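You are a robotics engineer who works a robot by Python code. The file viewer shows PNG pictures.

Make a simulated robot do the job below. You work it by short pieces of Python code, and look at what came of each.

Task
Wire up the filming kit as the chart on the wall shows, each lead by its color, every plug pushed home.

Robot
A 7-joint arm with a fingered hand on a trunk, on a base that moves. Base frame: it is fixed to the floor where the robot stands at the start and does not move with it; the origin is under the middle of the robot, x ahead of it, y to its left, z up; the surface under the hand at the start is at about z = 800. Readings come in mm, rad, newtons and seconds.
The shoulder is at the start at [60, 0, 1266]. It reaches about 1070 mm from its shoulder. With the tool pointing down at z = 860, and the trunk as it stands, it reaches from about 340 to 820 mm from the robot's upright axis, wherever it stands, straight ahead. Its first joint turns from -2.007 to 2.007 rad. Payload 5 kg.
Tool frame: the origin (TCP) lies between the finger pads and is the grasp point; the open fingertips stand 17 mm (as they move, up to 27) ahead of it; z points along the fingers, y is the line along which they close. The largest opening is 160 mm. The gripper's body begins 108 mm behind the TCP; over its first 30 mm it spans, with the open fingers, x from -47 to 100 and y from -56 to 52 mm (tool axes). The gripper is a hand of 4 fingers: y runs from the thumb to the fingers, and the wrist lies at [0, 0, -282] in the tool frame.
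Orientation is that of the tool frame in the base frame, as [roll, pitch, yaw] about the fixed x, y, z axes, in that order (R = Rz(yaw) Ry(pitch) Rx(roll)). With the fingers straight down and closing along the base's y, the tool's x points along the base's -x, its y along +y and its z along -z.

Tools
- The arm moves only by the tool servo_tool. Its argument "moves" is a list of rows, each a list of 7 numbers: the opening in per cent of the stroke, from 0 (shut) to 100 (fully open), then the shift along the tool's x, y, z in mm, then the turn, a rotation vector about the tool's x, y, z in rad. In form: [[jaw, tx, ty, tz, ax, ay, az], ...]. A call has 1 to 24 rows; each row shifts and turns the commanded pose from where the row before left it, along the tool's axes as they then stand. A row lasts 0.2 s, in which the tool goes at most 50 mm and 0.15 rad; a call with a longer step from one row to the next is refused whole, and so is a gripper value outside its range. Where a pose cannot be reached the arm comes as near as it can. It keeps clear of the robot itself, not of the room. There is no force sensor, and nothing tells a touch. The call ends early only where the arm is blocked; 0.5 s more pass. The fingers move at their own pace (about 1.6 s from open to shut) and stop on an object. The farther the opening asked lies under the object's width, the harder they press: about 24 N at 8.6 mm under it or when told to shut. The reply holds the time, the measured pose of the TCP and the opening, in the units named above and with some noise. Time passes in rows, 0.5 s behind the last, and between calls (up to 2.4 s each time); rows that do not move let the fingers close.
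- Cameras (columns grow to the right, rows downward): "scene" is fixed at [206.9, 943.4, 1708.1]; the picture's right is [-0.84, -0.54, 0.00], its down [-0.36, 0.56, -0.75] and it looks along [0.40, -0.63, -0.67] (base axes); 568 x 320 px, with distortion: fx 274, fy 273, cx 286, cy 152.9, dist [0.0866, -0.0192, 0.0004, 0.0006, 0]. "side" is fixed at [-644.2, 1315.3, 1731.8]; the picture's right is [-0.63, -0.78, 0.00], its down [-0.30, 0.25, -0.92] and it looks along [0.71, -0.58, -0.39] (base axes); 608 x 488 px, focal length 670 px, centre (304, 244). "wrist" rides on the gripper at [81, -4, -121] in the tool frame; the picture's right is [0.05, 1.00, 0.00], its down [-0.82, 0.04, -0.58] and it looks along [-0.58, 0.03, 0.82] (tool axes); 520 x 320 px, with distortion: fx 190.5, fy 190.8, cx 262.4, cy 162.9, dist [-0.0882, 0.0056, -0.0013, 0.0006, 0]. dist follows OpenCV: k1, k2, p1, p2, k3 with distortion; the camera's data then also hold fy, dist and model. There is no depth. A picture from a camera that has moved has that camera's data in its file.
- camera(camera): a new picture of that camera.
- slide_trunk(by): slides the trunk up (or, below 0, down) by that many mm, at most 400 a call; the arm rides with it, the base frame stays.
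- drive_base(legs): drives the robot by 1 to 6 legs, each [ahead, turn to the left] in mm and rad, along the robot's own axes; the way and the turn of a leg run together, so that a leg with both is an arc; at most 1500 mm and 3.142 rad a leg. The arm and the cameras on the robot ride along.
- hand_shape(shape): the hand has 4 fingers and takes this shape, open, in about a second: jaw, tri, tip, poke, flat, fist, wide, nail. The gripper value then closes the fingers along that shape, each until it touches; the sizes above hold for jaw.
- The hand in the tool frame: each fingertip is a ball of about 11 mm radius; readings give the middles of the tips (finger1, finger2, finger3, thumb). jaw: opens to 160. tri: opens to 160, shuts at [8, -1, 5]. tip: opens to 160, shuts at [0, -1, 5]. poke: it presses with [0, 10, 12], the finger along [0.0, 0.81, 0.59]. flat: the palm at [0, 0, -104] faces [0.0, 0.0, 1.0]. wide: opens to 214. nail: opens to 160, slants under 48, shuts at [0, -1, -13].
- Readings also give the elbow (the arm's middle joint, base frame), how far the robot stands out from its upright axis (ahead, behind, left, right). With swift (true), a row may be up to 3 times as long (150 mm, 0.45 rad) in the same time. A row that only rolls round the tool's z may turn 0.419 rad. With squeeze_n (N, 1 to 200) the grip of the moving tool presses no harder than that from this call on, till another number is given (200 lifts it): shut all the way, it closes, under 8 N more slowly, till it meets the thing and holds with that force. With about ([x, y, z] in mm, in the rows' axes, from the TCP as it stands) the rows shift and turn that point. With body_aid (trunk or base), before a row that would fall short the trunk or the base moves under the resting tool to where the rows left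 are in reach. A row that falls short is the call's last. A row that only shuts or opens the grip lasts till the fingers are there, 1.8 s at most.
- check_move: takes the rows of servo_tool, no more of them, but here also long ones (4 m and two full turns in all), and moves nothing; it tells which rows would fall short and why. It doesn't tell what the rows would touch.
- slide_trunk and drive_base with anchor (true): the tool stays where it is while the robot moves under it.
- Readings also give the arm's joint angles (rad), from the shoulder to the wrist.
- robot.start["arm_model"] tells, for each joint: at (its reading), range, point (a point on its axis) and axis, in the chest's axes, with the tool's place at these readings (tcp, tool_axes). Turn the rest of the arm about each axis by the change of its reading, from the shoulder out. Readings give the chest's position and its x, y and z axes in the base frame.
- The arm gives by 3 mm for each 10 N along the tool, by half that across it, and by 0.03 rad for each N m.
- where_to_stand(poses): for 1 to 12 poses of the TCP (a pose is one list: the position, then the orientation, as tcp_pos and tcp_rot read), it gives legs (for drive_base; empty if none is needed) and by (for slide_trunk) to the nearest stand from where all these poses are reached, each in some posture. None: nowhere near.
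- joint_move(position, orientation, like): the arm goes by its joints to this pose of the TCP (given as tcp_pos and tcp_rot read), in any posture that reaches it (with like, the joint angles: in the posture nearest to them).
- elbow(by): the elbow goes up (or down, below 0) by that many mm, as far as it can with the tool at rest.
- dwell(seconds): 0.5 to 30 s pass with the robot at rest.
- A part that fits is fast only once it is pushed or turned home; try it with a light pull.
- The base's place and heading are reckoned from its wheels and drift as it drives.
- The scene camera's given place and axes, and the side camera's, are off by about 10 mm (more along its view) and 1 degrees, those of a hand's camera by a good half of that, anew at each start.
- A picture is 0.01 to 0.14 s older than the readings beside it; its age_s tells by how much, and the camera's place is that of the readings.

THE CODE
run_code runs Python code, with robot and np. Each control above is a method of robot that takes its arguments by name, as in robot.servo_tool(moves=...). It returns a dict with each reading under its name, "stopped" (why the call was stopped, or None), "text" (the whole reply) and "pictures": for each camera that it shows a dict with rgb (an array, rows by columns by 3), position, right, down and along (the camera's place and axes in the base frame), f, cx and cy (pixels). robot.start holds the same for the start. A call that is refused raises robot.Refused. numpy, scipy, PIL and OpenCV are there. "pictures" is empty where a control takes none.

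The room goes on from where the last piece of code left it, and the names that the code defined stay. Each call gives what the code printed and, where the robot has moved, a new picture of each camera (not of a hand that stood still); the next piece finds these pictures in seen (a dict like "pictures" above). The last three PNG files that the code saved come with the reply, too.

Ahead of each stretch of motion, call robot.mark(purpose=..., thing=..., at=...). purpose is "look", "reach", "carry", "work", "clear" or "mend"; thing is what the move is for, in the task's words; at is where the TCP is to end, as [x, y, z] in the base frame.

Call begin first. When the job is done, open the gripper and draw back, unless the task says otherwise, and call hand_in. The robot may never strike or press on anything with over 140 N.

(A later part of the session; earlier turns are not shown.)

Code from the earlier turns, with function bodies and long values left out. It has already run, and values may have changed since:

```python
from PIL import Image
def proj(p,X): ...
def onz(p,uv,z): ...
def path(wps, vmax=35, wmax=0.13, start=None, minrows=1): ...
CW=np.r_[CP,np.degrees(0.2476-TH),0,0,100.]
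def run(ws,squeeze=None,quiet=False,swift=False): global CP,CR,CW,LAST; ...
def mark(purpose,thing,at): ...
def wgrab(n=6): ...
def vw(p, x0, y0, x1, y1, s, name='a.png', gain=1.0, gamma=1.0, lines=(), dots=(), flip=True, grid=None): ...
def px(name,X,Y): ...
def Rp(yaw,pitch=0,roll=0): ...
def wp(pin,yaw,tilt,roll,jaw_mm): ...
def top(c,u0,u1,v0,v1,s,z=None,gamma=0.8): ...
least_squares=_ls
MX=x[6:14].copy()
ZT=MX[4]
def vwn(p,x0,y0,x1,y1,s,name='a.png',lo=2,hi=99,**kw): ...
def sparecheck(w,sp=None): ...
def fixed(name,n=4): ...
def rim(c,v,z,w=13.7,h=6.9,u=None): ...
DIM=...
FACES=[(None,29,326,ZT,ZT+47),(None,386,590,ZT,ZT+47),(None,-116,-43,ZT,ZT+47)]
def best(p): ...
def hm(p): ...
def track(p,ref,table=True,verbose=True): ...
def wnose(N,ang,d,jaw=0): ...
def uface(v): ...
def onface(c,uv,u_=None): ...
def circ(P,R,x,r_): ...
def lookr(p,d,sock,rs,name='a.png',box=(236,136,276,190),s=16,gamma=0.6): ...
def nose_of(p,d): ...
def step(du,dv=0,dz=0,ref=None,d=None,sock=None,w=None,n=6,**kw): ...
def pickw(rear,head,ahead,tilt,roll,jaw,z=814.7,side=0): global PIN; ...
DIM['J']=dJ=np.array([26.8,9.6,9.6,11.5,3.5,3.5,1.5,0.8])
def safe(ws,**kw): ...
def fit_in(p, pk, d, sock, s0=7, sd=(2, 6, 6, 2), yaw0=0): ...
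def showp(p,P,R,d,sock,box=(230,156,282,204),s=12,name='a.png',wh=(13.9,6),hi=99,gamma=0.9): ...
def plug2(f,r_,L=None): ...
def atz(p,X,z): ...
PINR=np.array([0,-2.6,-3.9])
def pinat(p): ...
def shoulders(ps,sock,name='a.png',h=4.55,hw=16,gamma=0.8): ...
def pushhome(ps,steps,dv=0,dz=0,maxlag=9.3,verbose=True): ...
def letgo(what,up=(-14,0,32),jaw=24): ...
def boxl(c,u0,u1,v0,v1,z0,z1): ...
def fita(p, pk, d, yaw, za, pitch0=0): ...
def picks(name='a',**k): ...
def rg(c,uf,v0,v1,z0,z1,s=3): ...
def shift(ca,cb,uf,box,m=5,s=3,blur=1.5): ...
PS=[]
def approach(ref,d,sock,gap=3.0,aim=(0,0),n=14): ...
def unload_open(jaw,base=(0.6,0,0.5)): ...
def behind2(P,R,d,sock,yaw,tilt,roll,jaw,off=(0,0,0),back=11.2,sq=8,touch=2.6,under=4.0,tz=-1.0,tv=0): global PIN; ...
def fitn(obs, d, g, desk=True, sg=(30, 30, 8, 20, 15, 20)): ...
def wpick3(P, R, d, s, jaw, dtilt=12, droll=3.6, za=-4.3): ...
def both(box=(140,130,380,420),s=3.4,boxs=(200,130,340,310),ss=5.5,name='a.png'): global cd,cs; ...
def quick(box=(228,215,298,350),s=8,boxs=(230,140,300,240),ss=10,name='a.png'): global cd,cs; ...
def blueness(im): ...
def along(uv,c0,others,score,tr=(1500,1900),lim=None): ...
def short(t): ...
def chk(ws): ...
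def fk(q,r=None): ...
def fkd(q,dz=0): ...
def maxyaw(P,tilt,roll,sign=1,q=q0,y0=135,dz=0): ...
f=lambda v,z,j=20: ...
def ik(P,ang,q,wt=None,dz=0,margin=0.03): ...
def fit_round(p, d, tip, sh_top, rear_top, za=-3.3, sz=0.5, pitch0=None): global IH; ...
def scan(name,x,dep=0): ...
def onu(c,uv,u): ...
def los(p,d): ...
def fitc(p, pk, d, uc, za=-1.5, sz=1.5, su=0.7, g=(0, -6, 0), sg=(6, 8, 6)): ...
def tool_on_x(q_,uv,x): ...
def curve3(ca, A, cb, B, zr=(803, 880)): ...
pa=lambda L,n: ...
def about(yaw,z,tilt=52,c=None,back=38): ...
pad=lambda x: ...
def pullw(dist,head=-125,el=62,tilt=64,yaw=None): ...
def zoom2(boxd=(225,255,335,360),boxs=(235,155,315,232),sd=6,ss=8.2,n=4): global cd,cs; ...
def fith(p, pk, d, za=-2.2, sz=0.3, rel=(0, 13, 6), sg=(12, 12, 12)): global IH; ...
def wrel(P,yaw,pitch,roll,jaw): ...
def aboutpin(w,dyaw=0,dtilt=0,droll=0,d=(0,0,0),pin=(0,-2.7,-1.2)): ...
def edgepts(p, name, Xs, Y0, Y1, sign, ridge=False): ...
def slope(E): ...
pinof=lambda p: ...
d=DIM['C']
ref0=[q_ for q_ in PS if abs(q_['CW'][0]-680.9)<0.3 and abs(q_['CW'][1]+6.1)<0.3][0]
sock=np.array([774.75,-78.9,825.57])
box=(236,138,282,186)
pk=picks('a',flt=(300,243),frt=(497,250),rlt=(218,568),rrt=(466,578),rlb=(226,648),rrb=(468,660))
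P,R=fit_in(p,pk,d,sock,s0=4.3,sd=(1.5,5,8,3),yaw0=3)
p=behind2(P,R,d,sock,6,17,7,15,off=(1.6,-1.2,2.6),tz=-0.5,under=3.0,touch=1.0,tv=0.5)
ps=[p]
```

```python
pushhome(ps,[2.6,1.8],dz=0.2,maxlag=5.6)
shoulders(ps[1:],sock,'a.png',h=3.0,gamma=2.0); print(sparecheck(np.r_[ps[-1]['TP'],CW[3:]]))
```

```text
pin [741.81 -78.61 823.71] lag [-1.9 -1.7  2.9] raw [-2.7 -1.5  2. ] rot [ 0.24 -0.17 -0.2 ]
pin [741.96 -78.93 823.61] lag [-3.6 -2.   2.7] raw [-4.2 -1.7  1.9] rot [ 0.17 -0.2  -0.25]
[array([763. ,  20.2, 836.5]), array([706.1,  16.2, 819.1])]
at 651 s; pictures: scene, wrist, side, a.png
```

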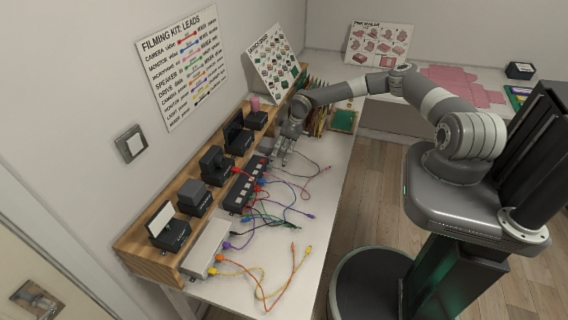

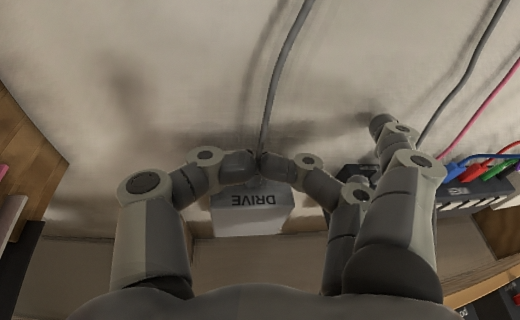

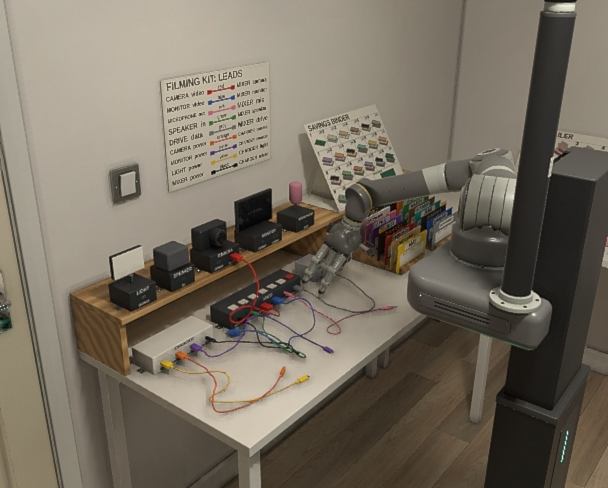

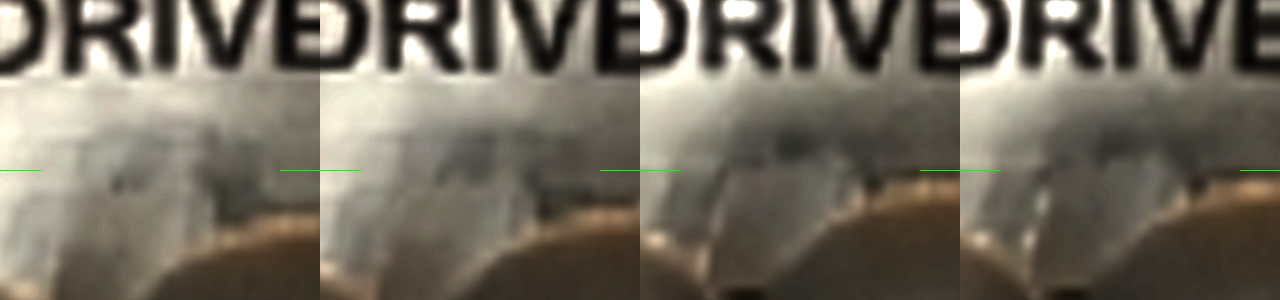

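```python
pushhome(ps,[2.0],maxlag=7)
DIM['C'][3]=7.1; dC=DIM['C']; d=dC
wup=letgo('gray small plug',up=(-22,2,22),jaw=20)
r=run(path([wup,wup+np.r_[-40,28,28,-3,-6,-2,0]],vmax=22))
p=wgrab(16); track(p,ref0); PS.append(p); c=best(p)
E=[proj(c,np.array([[774.7,-78.6+a_*6.05,825.6+b_*3] for a_,b_ in ((1,-1),(1,1),(-1,1),(-1,-1))])),proj(c,np.array([[774.2,57.4+a_*8,825+b_*3.85] for a_,b_ in ((1,-1),(1,1),(-1,1),(-1,-1))]))]
vwn(p,170,60,420,200,5.4,'a.png',gamma=0.7,lines=[(e_,(0,255,0)) for e_ in E]);
```

```text
pin [742.51 -79.07 823.3 ] lag [-5.  -2.2  2.4] raw [-6.8 -2.6  2.2] rot [ 0.24  0.03 -0.22]
t 653.8 cmd [678.6 -45.3 868.7   3.   11.    5.   12.5] err [ 0.8 -1.5  1.8] [-0.12 -0.22 -0.02] w 20.8 q [ 1.37  1.48  1.2   1.73 -1.82  1.15 -1.58] tips [0.1, 20.6, -12.1] [0.4, -23.6, -14.2]
track [ 1.1  -0.94  2.24] [-0.1  -0.21 -0.01] sd [0.82 0.23 0.58] n 6 0 res 0.08
at 654 s; pictures: scene, wrist, side, a.png
```

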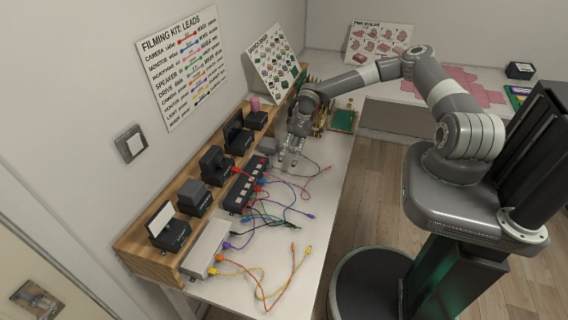

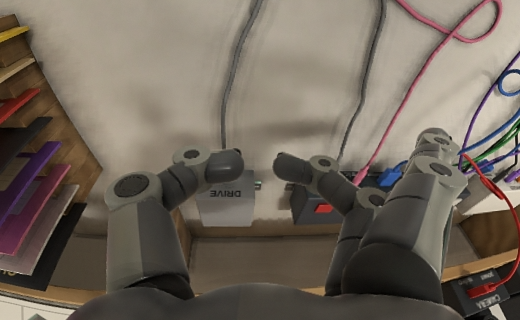

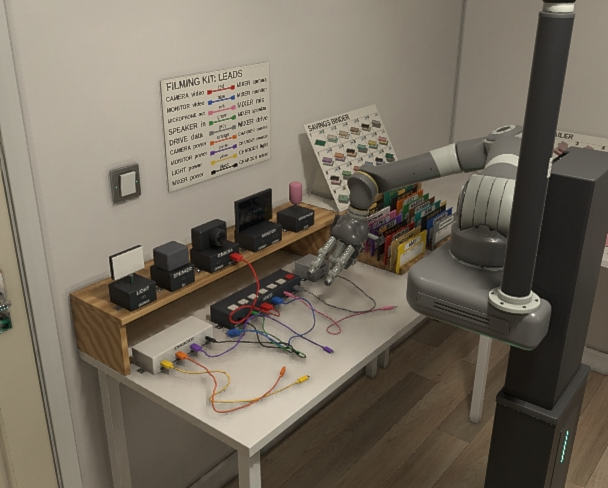

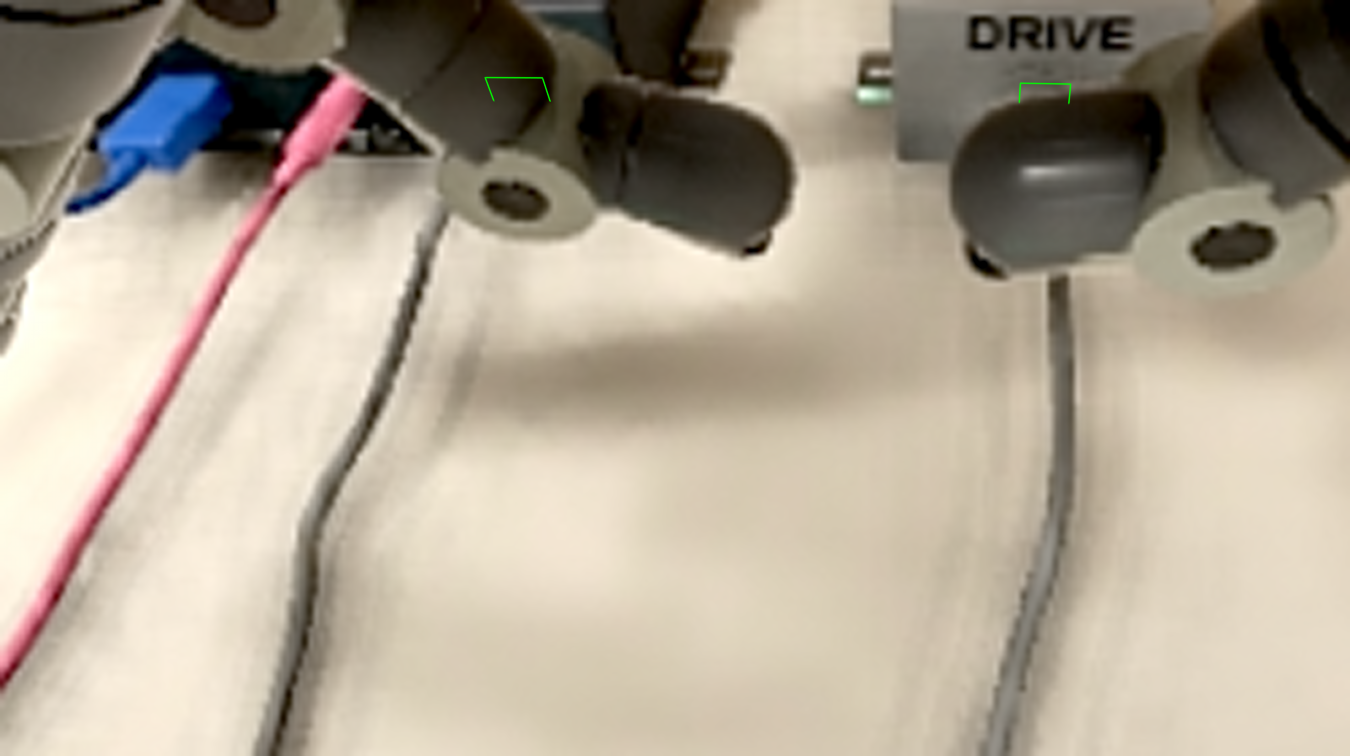

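```python
cd=fixed('side',12); cs=fixed('scene',12)
Image.fromarray(top(cd,420,790,-160,600,1.8)).save('a.png')
Image.fromarray(top(cs,420,790,-160,600,1.8)).save('b.png')
vw(cd,140,200,420,430,4.6,'c.png',flip=False,gamma=0.75);
```

```text
at 654 s; pictures: a.png, b.png, c.png
```

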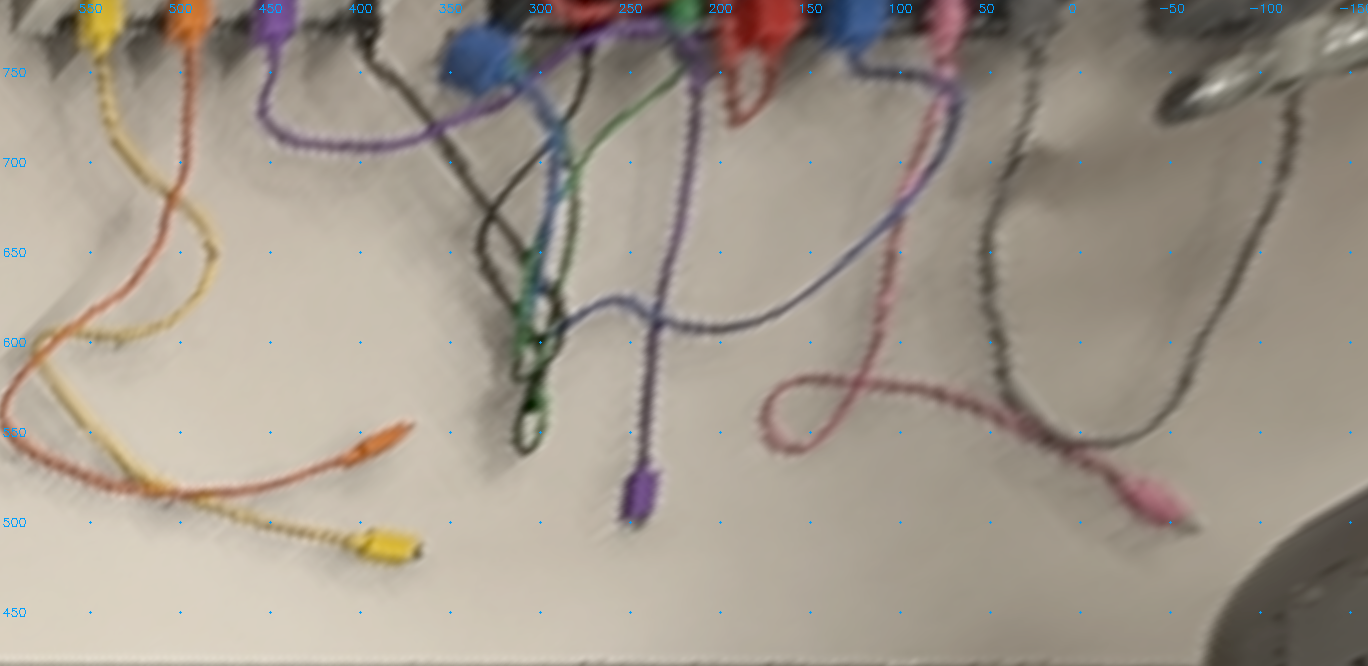

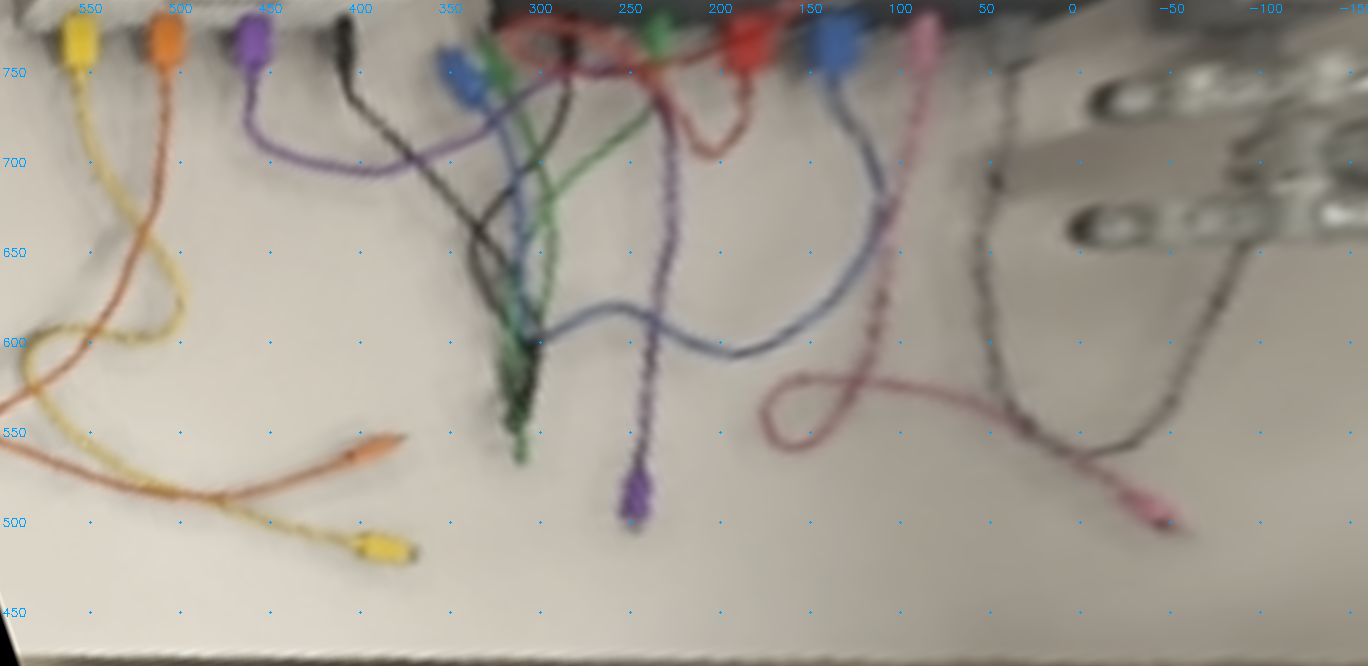

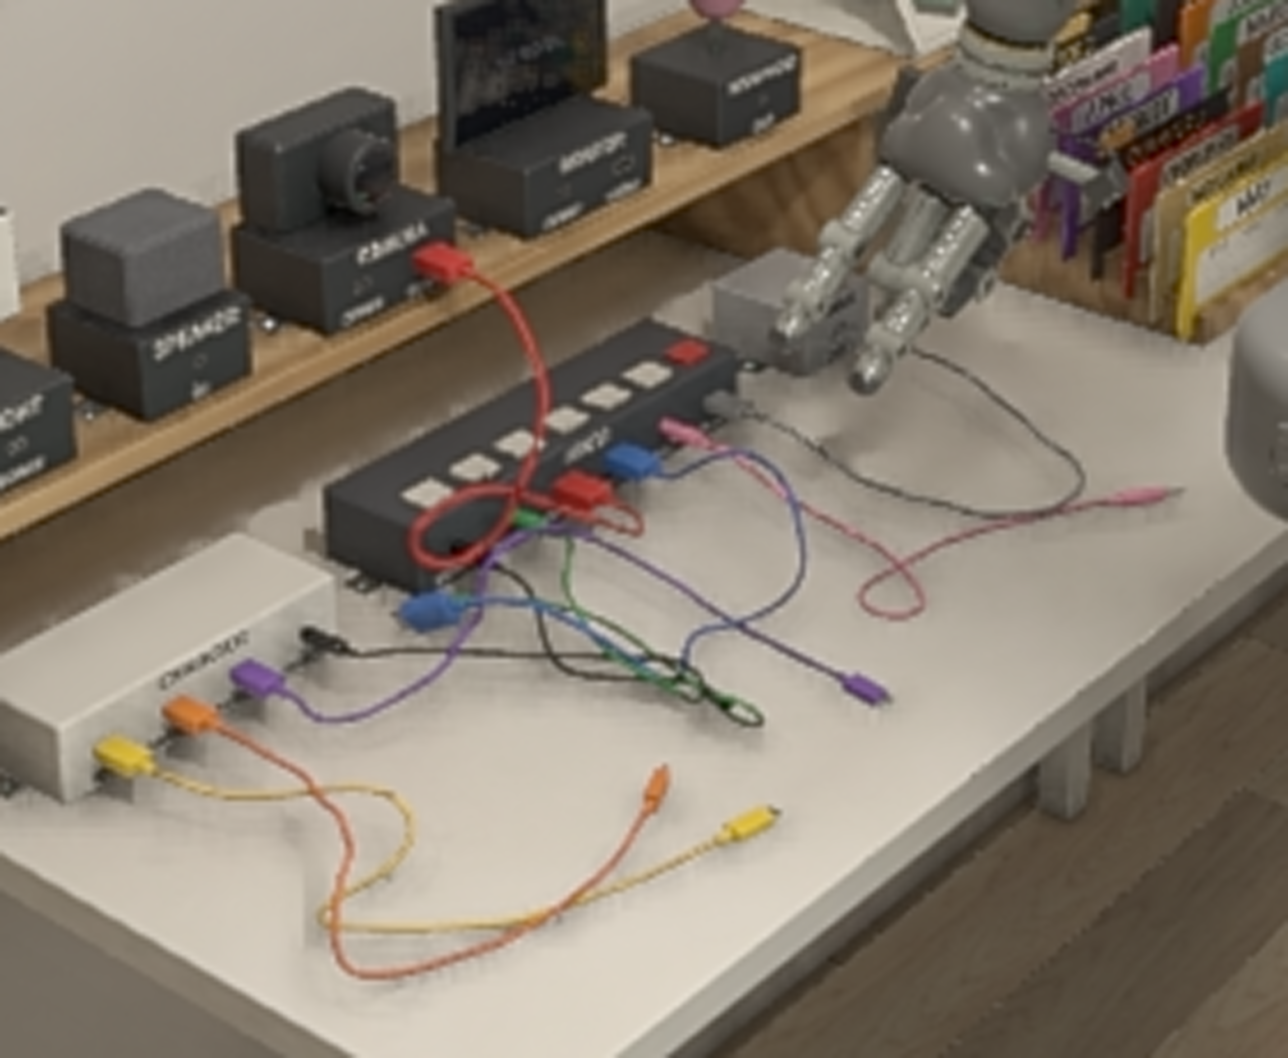

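```python
print(FACES,MX)
vwn(cd,365,296,405,318,30,'a.png',flip=False,gamma=0.8);
```

```text
[(774.8, 29, 326, np.float64(802.4203536061987), np.float64(849.4203536061987)), (774.8, 390, 594, np.float64(802.4203536061987), np.float64(849.4203536061987)), (None, -116, -43, np.float64(802.4203536061987), np.float64(849.4203536061987)), (824.4, 526, 600, 963, 1010), (824.4, 401, 475, 963, 1010), (824.4, 236, 343, 963, 1010), (824.4, 55, 172, 963, 1010), (824.4, -100, -15, 963, 1010)] [773.783  -0.004 298.011  48.277 802.42   22.83   47.098  27.791]
at 654 s; pictures: a.png
```

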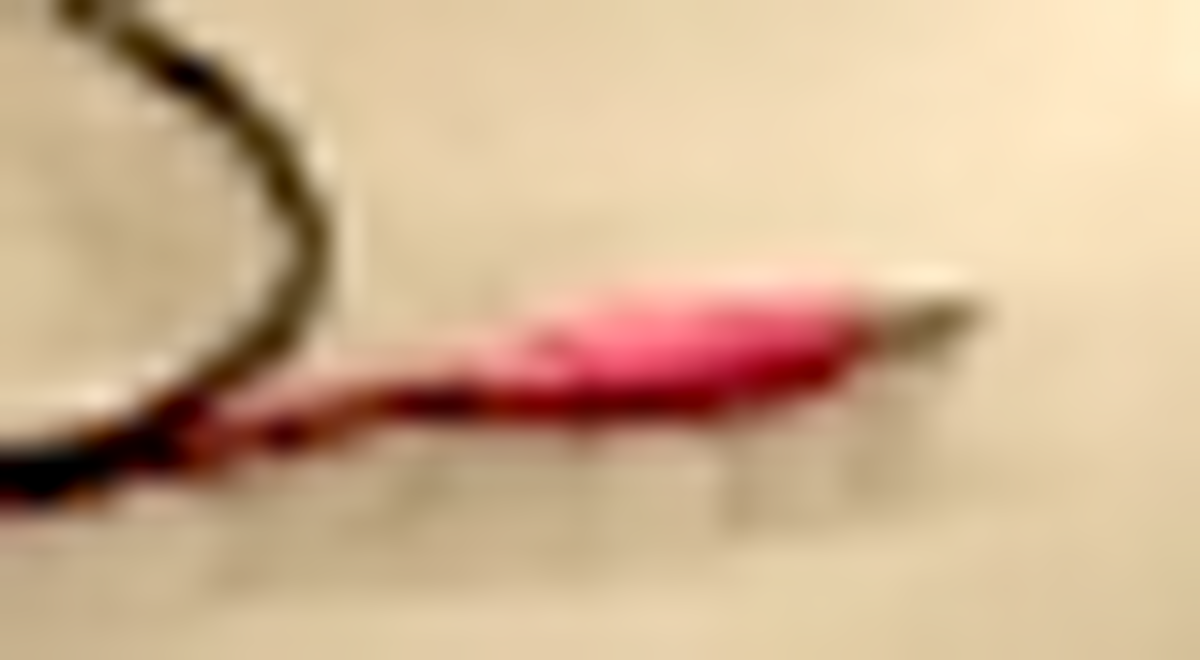

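```python
r_=onz(cd,px('a',565,368),807.2); s_=onz(cd,px('a',865,327),807.2); t_=onz(cd,px('a',985,305),807.2); print(r_,s_,t_)
hd=np.degrees(np.arctan2(t_[1]-r_[1],t_[0]-r_[0])); print(hd)
d=dJ
wh=pickw(r_[:2],hd,4,12,6,18,z=814.7+26); print(wh)
mark('reach','pink plug',wh)
ws=path([(CW+wh)/2+np.r_[0,0,22,0,0,0,0],wh],vmax=30,wmax=0.14); print(len(ws))
r=safe(ws)
p=wgrab(10); PS.append(p); ref=p; best(p)
vwn(p,220,100,300,190,10,'a.png',gamma=0.8);
```

```text
[517.466 -28.527 807.2  ] [499.515 -53.437 807.2  ] [492.855 -64.419 807.2  ]
-124.43834887793032
[ 516.692  -35.871  828.567 -124.438   12.       6.      11.25 ]
17
t 657.6 cmd [ 516.7  -35.9  828.6 -124.4   12.     6.    11.2] err [ 1.2 -1.3  1.1] [ 0.23 -0.2  -0.31] w 19.0 q [ 1.52  1.63  1.18  2.12 -2.52  1.73  0.8 ] tips [0.0, 19.5, -11.1] [0.1, -21.9, -13.6]
at 658 s; pictures: scene, wrist, side, a.png
```

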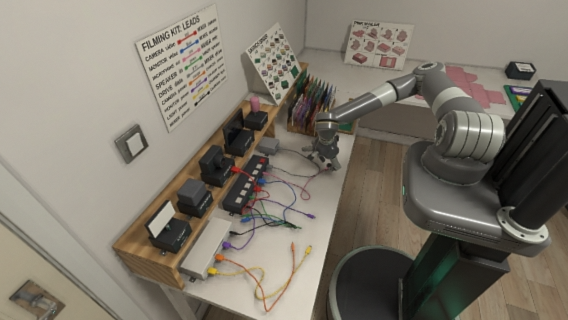

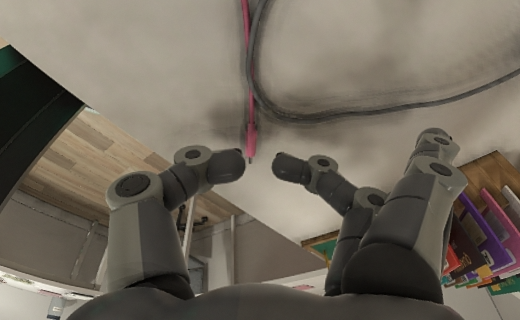

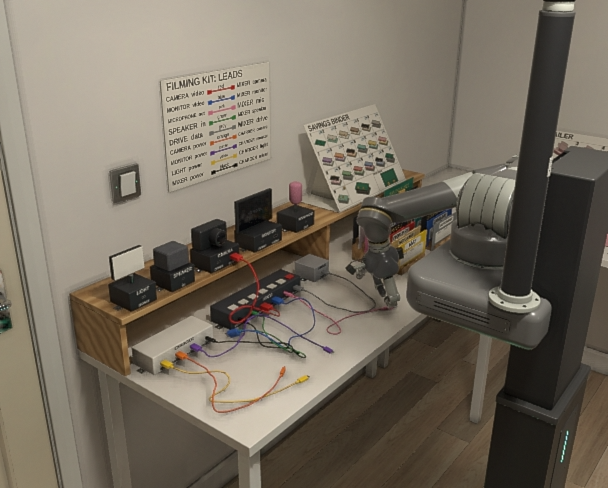

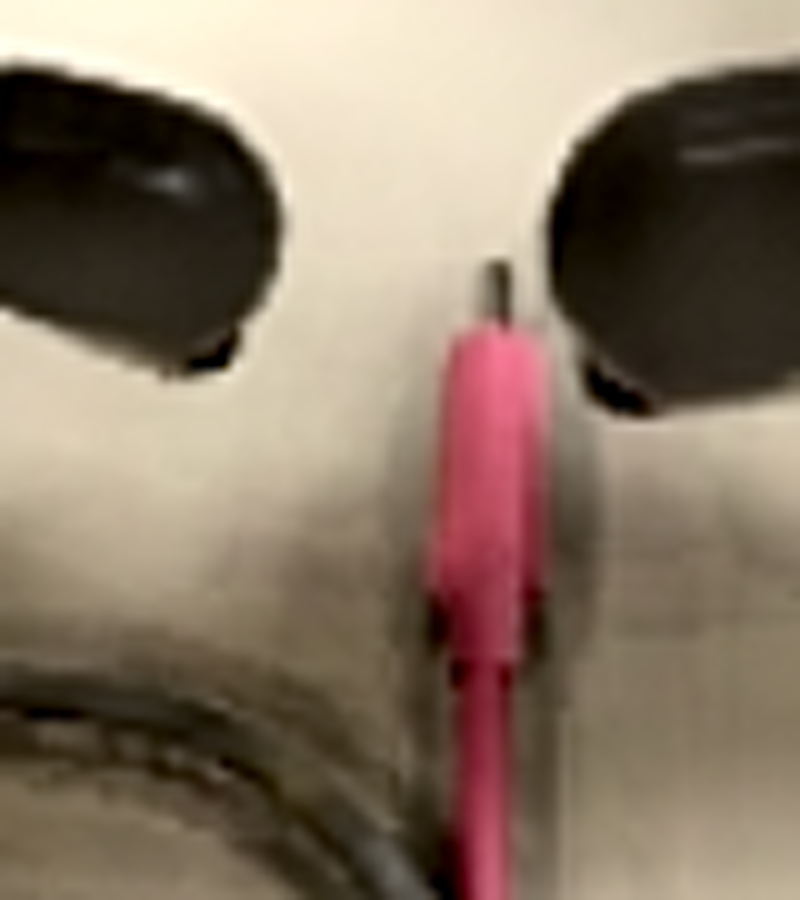

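```python
c=best(p)
def fitJ(c,tip,sh_top,rear_c,g,z=807.2):
    def f(y):
        R=Rp(y[2],0); P=np.array([y[0],y[1],z]); q=proj(c,circ(P,R,0,4.8)); q2=proj(c,circ(P,R,-26.8,4.8)); q3=proj(c,P+R@[11.5,0,0])
        return np.r_[q[:,1].max()-sh_top[1],(q[:,0].max()+q[:,0].min())/2-sh_top[0],(q2[:,0].max()+q2[:,0].min())/2-rear_c[0],((q2[:,1].max()+q2[:,1].min())/2-rear_c[1])*0.5,(q3-tip)*[1,0.3]]
    o=least_squares(f,g); print(o.x.round(1),o.fun.round(1)); return np.array([o.x[0],o.x[1],z]),Rp(o.x[2],0)
P,R=fitJ(c,px('a',497,268),px('a',497,322),px('a',486,598),[500,-53,-124])
off=p['TP']-p['CP']
w0=wpick3(P,R,d,8.0,17,dtilt=12,droll=6,za=-4.3); w0[:2]-=off[:2]; w0[2]=802.4; print(w0.round(2))
r=run(path([w0+np.r_[0,0,9,0,0,0,0],w0],vmax=10))
w1=w0.copy(); w1[6]=0; r=run([w1],squeeze=5)
sockM=np.array([825.3,-58.0,986.2]); mark('carry','pink plug',sockM)
ws=[w1+np.r_[0,0,4,0,0,1,0],w1+np.r_[-4,0,10,0,0,2,0],w1+np.r_[-14,3,16,0,0,3,0],w1+np.r_[-26,8,24,0,0,3,0],w1+np.r_[-33,11,38,2,0,3,0]]
r=run(ws,squeeze=10)
p=wgrab(10); PS.append(p); best(p)
vwn(p,232,130,284,196,13,'a.png',gamma=0.8);
```

```text
[ 501.5  -47.6 -125.6] [-0.3  0.2 -0.   0.7 -0.1 -0.3]
[ 513.28  -33.81  802.4  -125.62   12.      6.     10.62]
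t 658.8 cmd [ 513.3  -33.8  802.4 -125.6   12.     6.    10.6] err [ 1.7 -1.4  2.8] [-0.29 -0.31  0.21] w 17.6 q [ 1.49  1.64  1.12  2.1  -2.54  1.68  0.86] tips [0.4, 18.9, -11.6] [0.1, -20.7, -13.5]
t 660.3 cmd [ 513.3  -33.8  802.4 -125.6   12.     6.     0. ] err [ 1.7 -1.4  2.8] [-0.24 -0.35  0.21] w 1.7 q [ 1.5   1.64  1.12  2.1  -2.54  1.68  0.86] tips [-0.3, 9.9, -12.6] [-0.2, -15.6, -14.5]
t 661.8 cmd [ 480.3  -22.8  840.4 -123.6   12.     9.     0. ] err [ 1.4 -0.9  1.1] [-0.16 -0.3   0.03] w 0.4 q [ 1.56  1.51  1.11  2.29 -2.53  1.64  0.96] tips [0.2, 9.5, -11.1] [0.2, -15.5, -12.6]
at 662 s; pictures: scene, wrist, side, a.png
```

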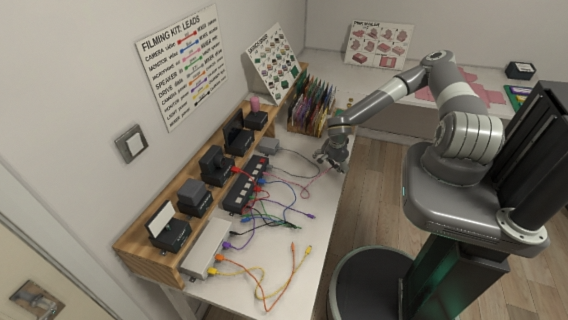

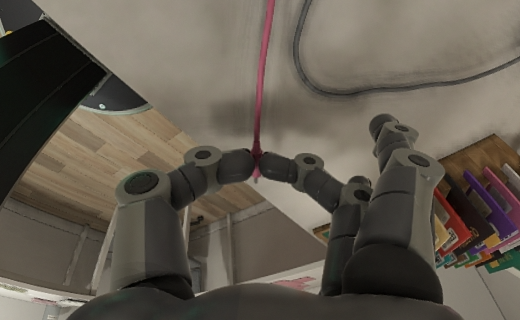

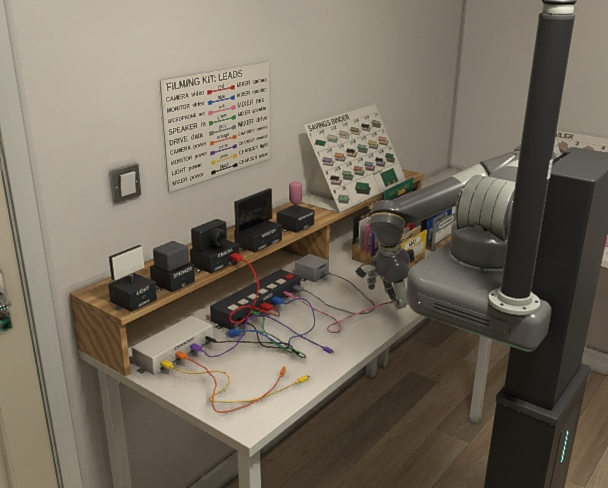

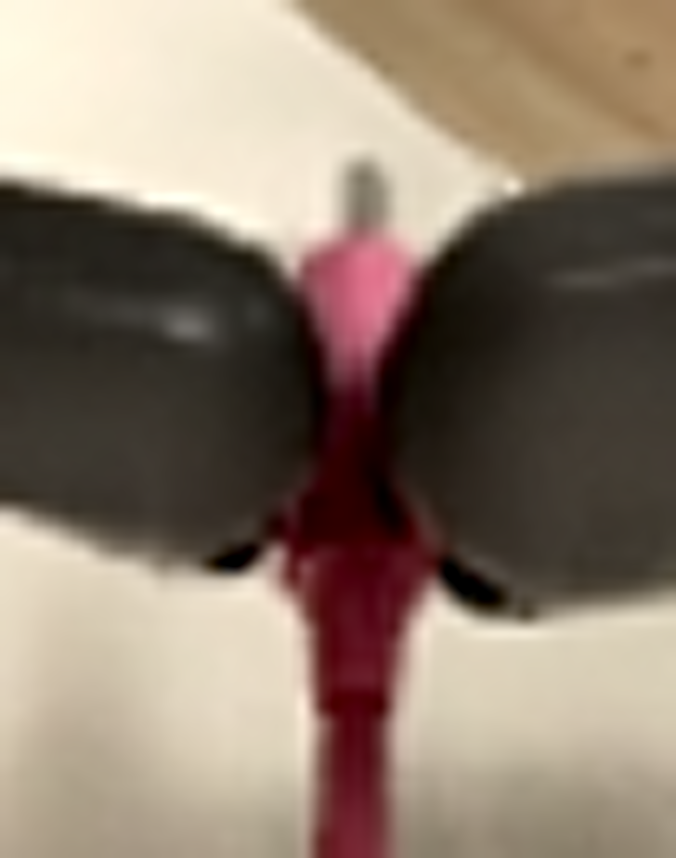

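```python
fit_round(p,d,px('a',365,160),px('a',360,238),px('a',352,505),za=-3.3)
def wround(N,tilt_rel=None,roll=20,yaw=0,pitch=0,jaw=0):
    # hand pose: plug axis along (yaw,pitch), nose at N, the hand rolled about the plug's axis
    w=wnose(N,[yaw,pitch,0],d,jaw); return wnose(N,[yaw,pitch,roll-w[5]],d,jaw)
w1=wround(sockM+[-27,0,0.5],roll=19); w1[3]=(w1[3]+180)%360-180; w1[:3]-=[1.5,-1,1.5]; print(w1.round(1),sparecheck(w1+np.r_[40,0,0,0,0,0,0]))
PIN=PINR.copy()
ws=path([wp([520,-45,905],-88,12,10,0),wp([600,-68,965],-38,12,13,0),wp([690,-62,988],-3,w1[4],18,0),w1],vmax=30,wmax=0.14); print(len(ws))
r=safe(ws)
p=wgrab(16); PS.append(p); best(p); ref=p
lookr(p,d,sockM,2.7,box=(226,150,286,215),s=11)
```

```text
shoulder [-18.9  -2.4   1.3] rel tilt 13.3 yaw 0.7 [ 0.2  0.5 -1.2  0.2  1.9 -0.3 -0.6  0.1]
[765.1 -53.5 983.1  -0.7  13.1  19.    0. ] [array([ 836.4,   35.8, 1017. ]), array([ 777.9,   39.8, 1002.6])]
19
t 666.0 cmd [765.1 -53.5 983.1  -0.7  13.1  19.    0. ] err [1.7 0.6 3.1] [ 0.15 -0.14  0.01] w 0.4 q [ 1.25  1.43  1.36  1.37 -1.44  1.33 -1.89] tips [0.2, 9.5, -11.1] [0.2, -15.5, -12.6]
model nose [797.7 -56.7 986.8] ang [ 0.   0.1 19.1]
at 666 s; pictures: scene, wrist, side, a.png
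```

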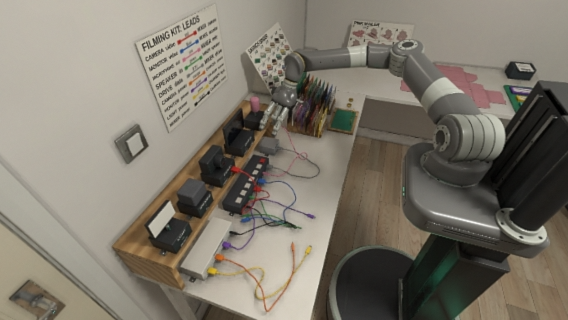

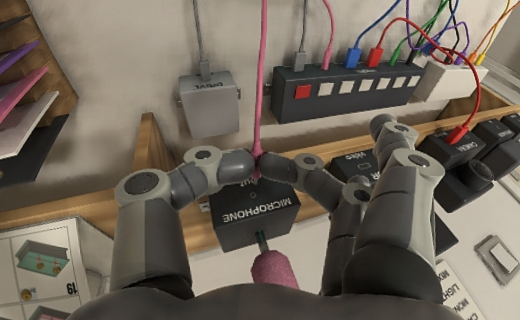

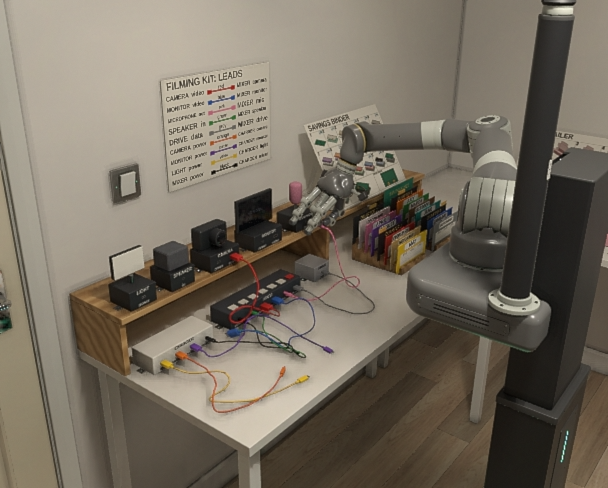

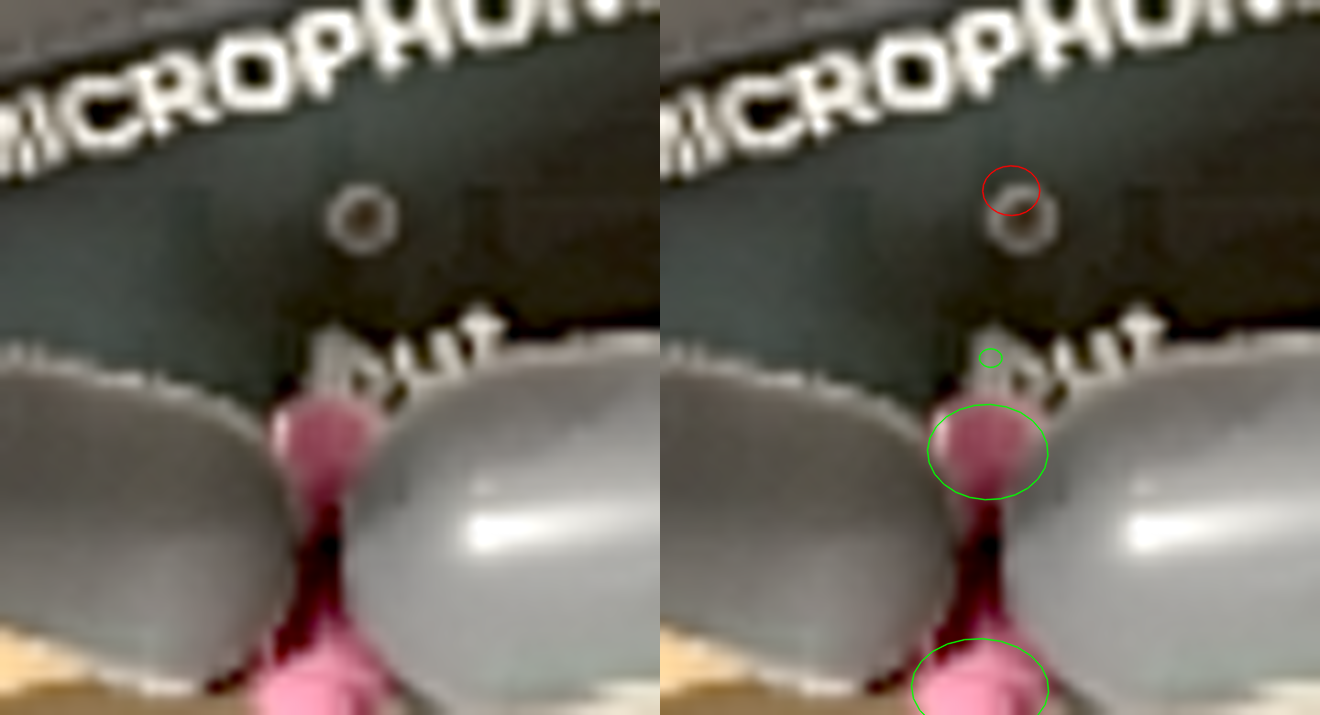

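```python
print(p['TP']-p['CP']); q_=dict(p); track(q_,ref0)
for cc in (best(p),best(q_)): print(onface(cc,px('a',362,219),824.4))
c=best(q_)
E=[proj(c,np.array([[774.7,-78.6+a_*6.05,825.6+b_*3] for a_,b_ in ((1,-1),(1,1),(-1,1),(-1,-1))])),proj(c,np.array([[774.2,57.4+a_*8,825+b_*3.85] for a_,b_ in ((1,-1),(1,1),(-1,1),(-1,-1))]))]
E+=[proj(c,np.array([[uface(v_),v_,z_] for v_ in vs])) for vs in ((-116.5,-80,-42),(28.6,100,200)) for z_ in (ZT,849.5)]
vwn(p,170,40,350,110,7.4,'b.png',gamma=0.7,lines=[(e_,(0,255,0)) for e_ in E])
E=[proj(c,np.array([[825.3,v_,z_] for v_,z_ in ((-100,963),(-100,1010),(-15,1010),(-15,963),(-100,963))]))]
vwn(p,195,160,315,245,10,'c.png',gamma=0.6,lines=[(e_,(0,255,0)) for e_ in E]);
```

```text
[0.856 0.298 1.558]
track: too few
[825.289 -58.149 982.897]
[825.289 -58.117 983.322]
at 666 s; pictures: b.png, c.png
```

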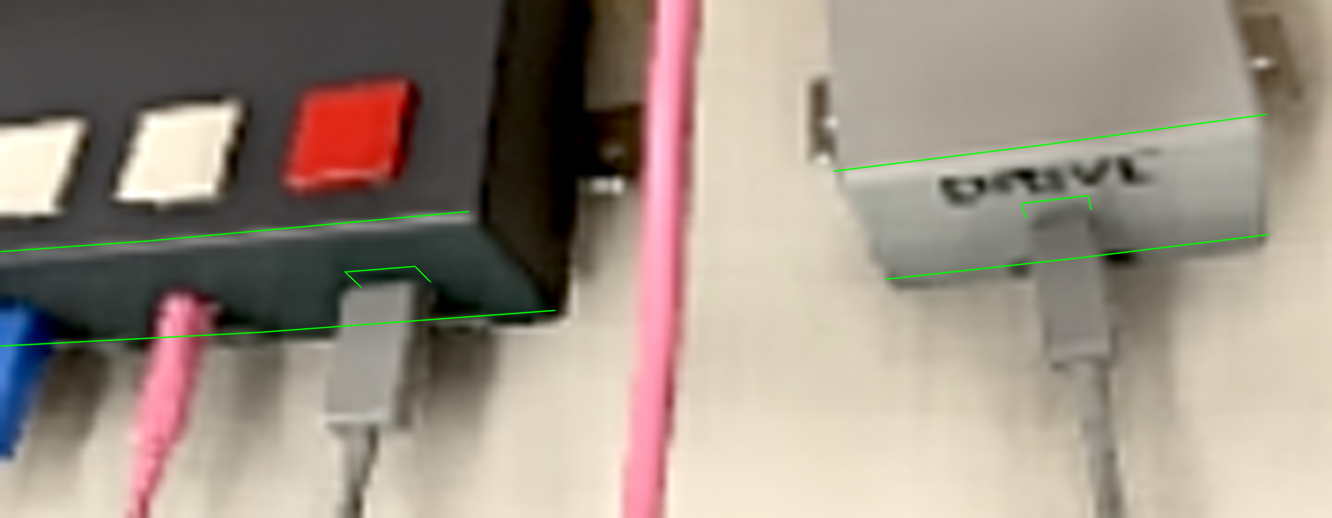

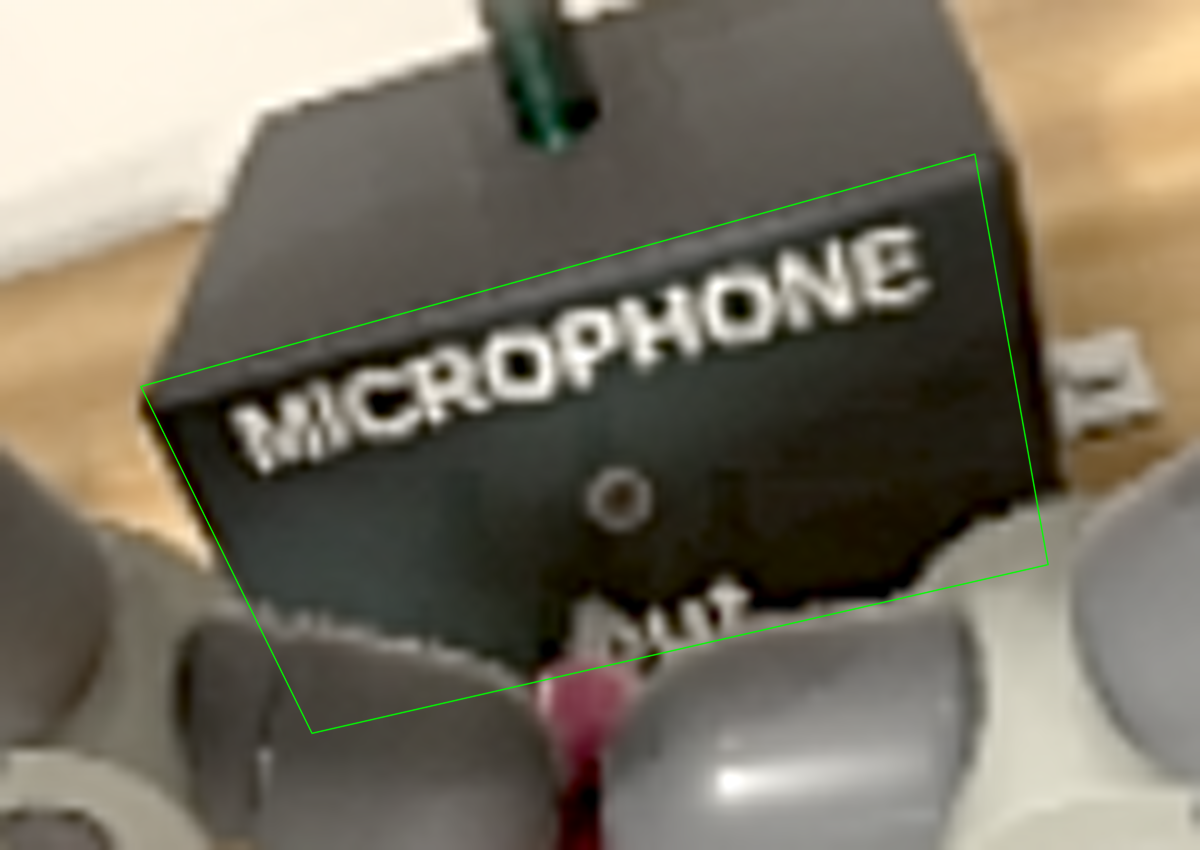

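```python
p['TP']=p['CP']+[2.4,0.0,3.2]; c=best(p); ref=p
sock=onface(c,px('a',362,219),824.4); print(sock)
fit_round(p,d,px('a',333,335),px('a',328,394),px('a',318,635),za=-3.3)
off=p['TP']-p['CP']
w1=wround(sock+[-8,0,0],roll=19); w1[:3]-=off; print(w1.round(1))
mark('work','pink plug into MICROPHONE out',w1+np.r_[20,0,0,0,0,0,0])
p=step(0,ref=ref,d=d,sock=sock,w=path([w1],vmax=8),n=16,squeeze=24)
lookr(p,d,sock,2.7,box=(238,148,276,200),s=17)
```

```text
[825.291 -58.718 985.443]
shoulder [-19.6  -2.4   0.8] rel tilt 11.7 yaw 0.3 [ 0.   0.4  0.   0.1 -0.  -0.2 -0.   0. ]
[782.5 -55.3 980.   -0.3  11.6  19.    0. ]
lag [2.75 0.27 2.73] rot [-0.22 -0.16 -0.06] nose-sock [-7.66  0.24 -0.37] w 0.0 [0.4, 7.9, -12.9] [0.0, -16.3, -12.0]
model nose [817.6 -58.5 985.1] ang [-0.1  0.2 18.8]
at 667 s; pictures: scene, wrist, side, a.png
```

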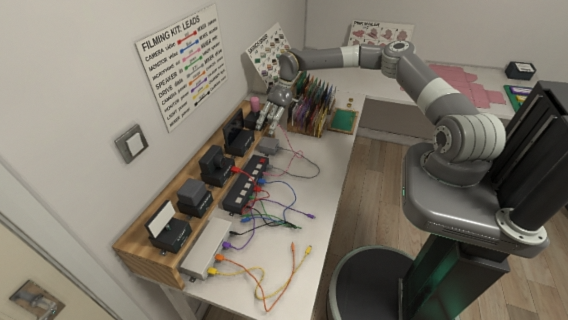

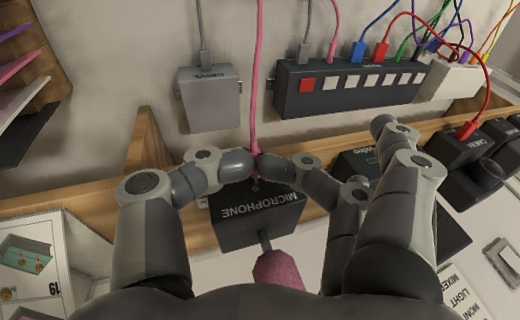

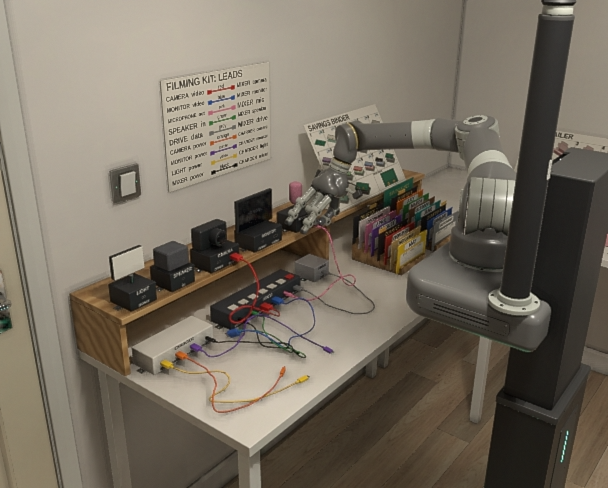

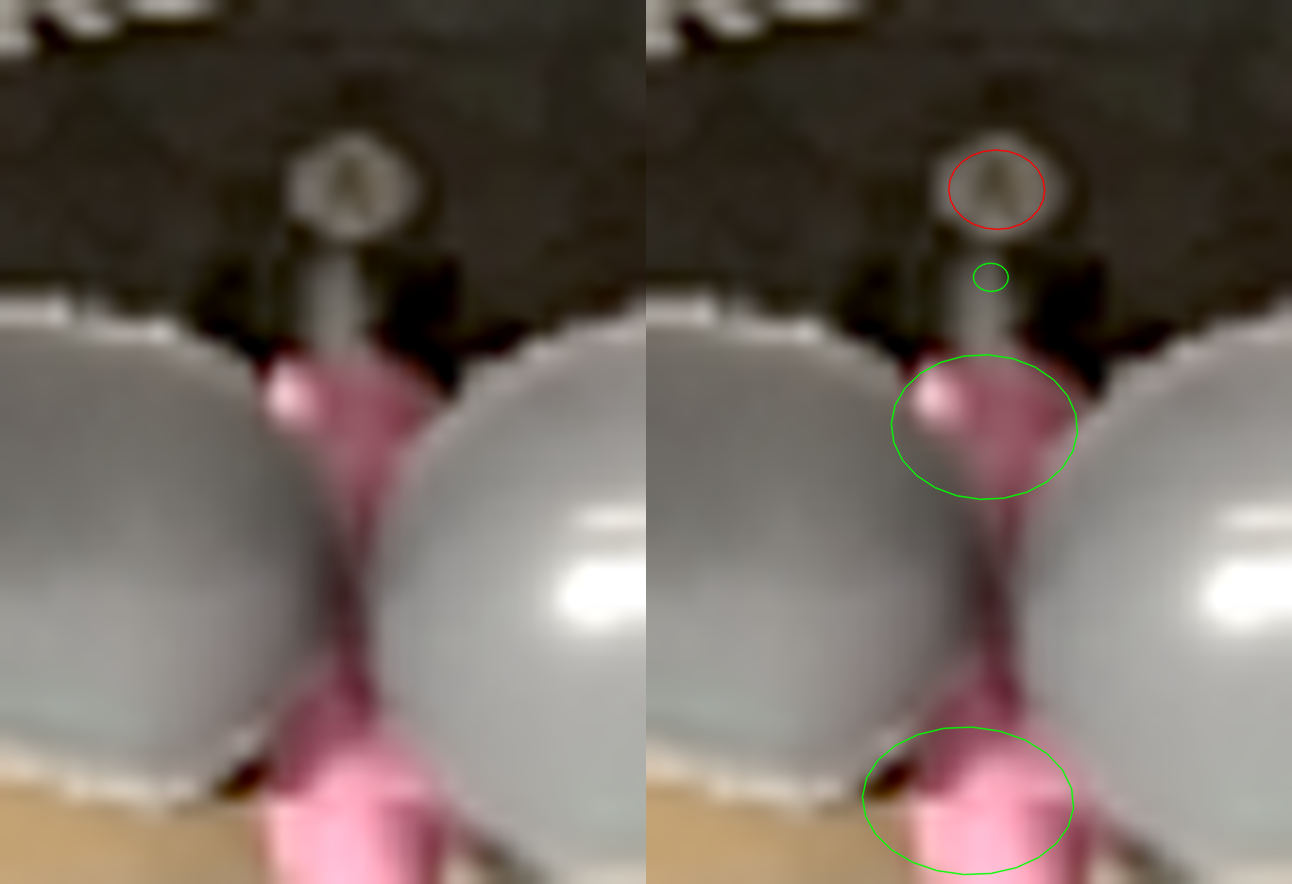

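```python
fit_round(p,d,px('a',336,252),px('a',346,350),px('a',358,735),za=-3.3)
sock=onface(best(p),px('a',353,187),824.4); print(sock,nose_of(p,d)-sock); ref=p
off=p['TP']-p['CP']
w1=wround(sock+[-2.0,0.2,0.5],roll=19); w1[:3]-=off; print(CW.round(1),w1.round(1))
p=step(0,ref=ref,d=d,sock=sock,w=[CW*0.4+w1*0.6,w1],n=16)
lookr(p,d,sock,2.7,box=(238,148,276,200),s=17)
```

```text
shoulder [-19.6  -2.7   0.2] rel tilt 10.2 yaw 3.3 [ 0.   0.3  0.  -0.4  0.   0.5 -0.  -0.2]
[825.292 -58.921 985.571] [-7.839  0.553  0.43 ]
[782.5 -55.3 980.   -0.3  11.6  19.    0. ] [788.4 -54.3 981.5  -3.5   9.1  19.    0. ]
lag [1.8  0.57 3.58] rot [ 0.08 -0.22 -0.01] nose-sock [-2.96  0.49  1.48] w 0.0 [0.4, 7.9, -12.9] [0.0, -16.3, -12.0]
model nose [822.3 -58.4 987. ] ang [-0.   0.2 19.1]
at 668 s; pictures: scene, wrist, side, a.png
```

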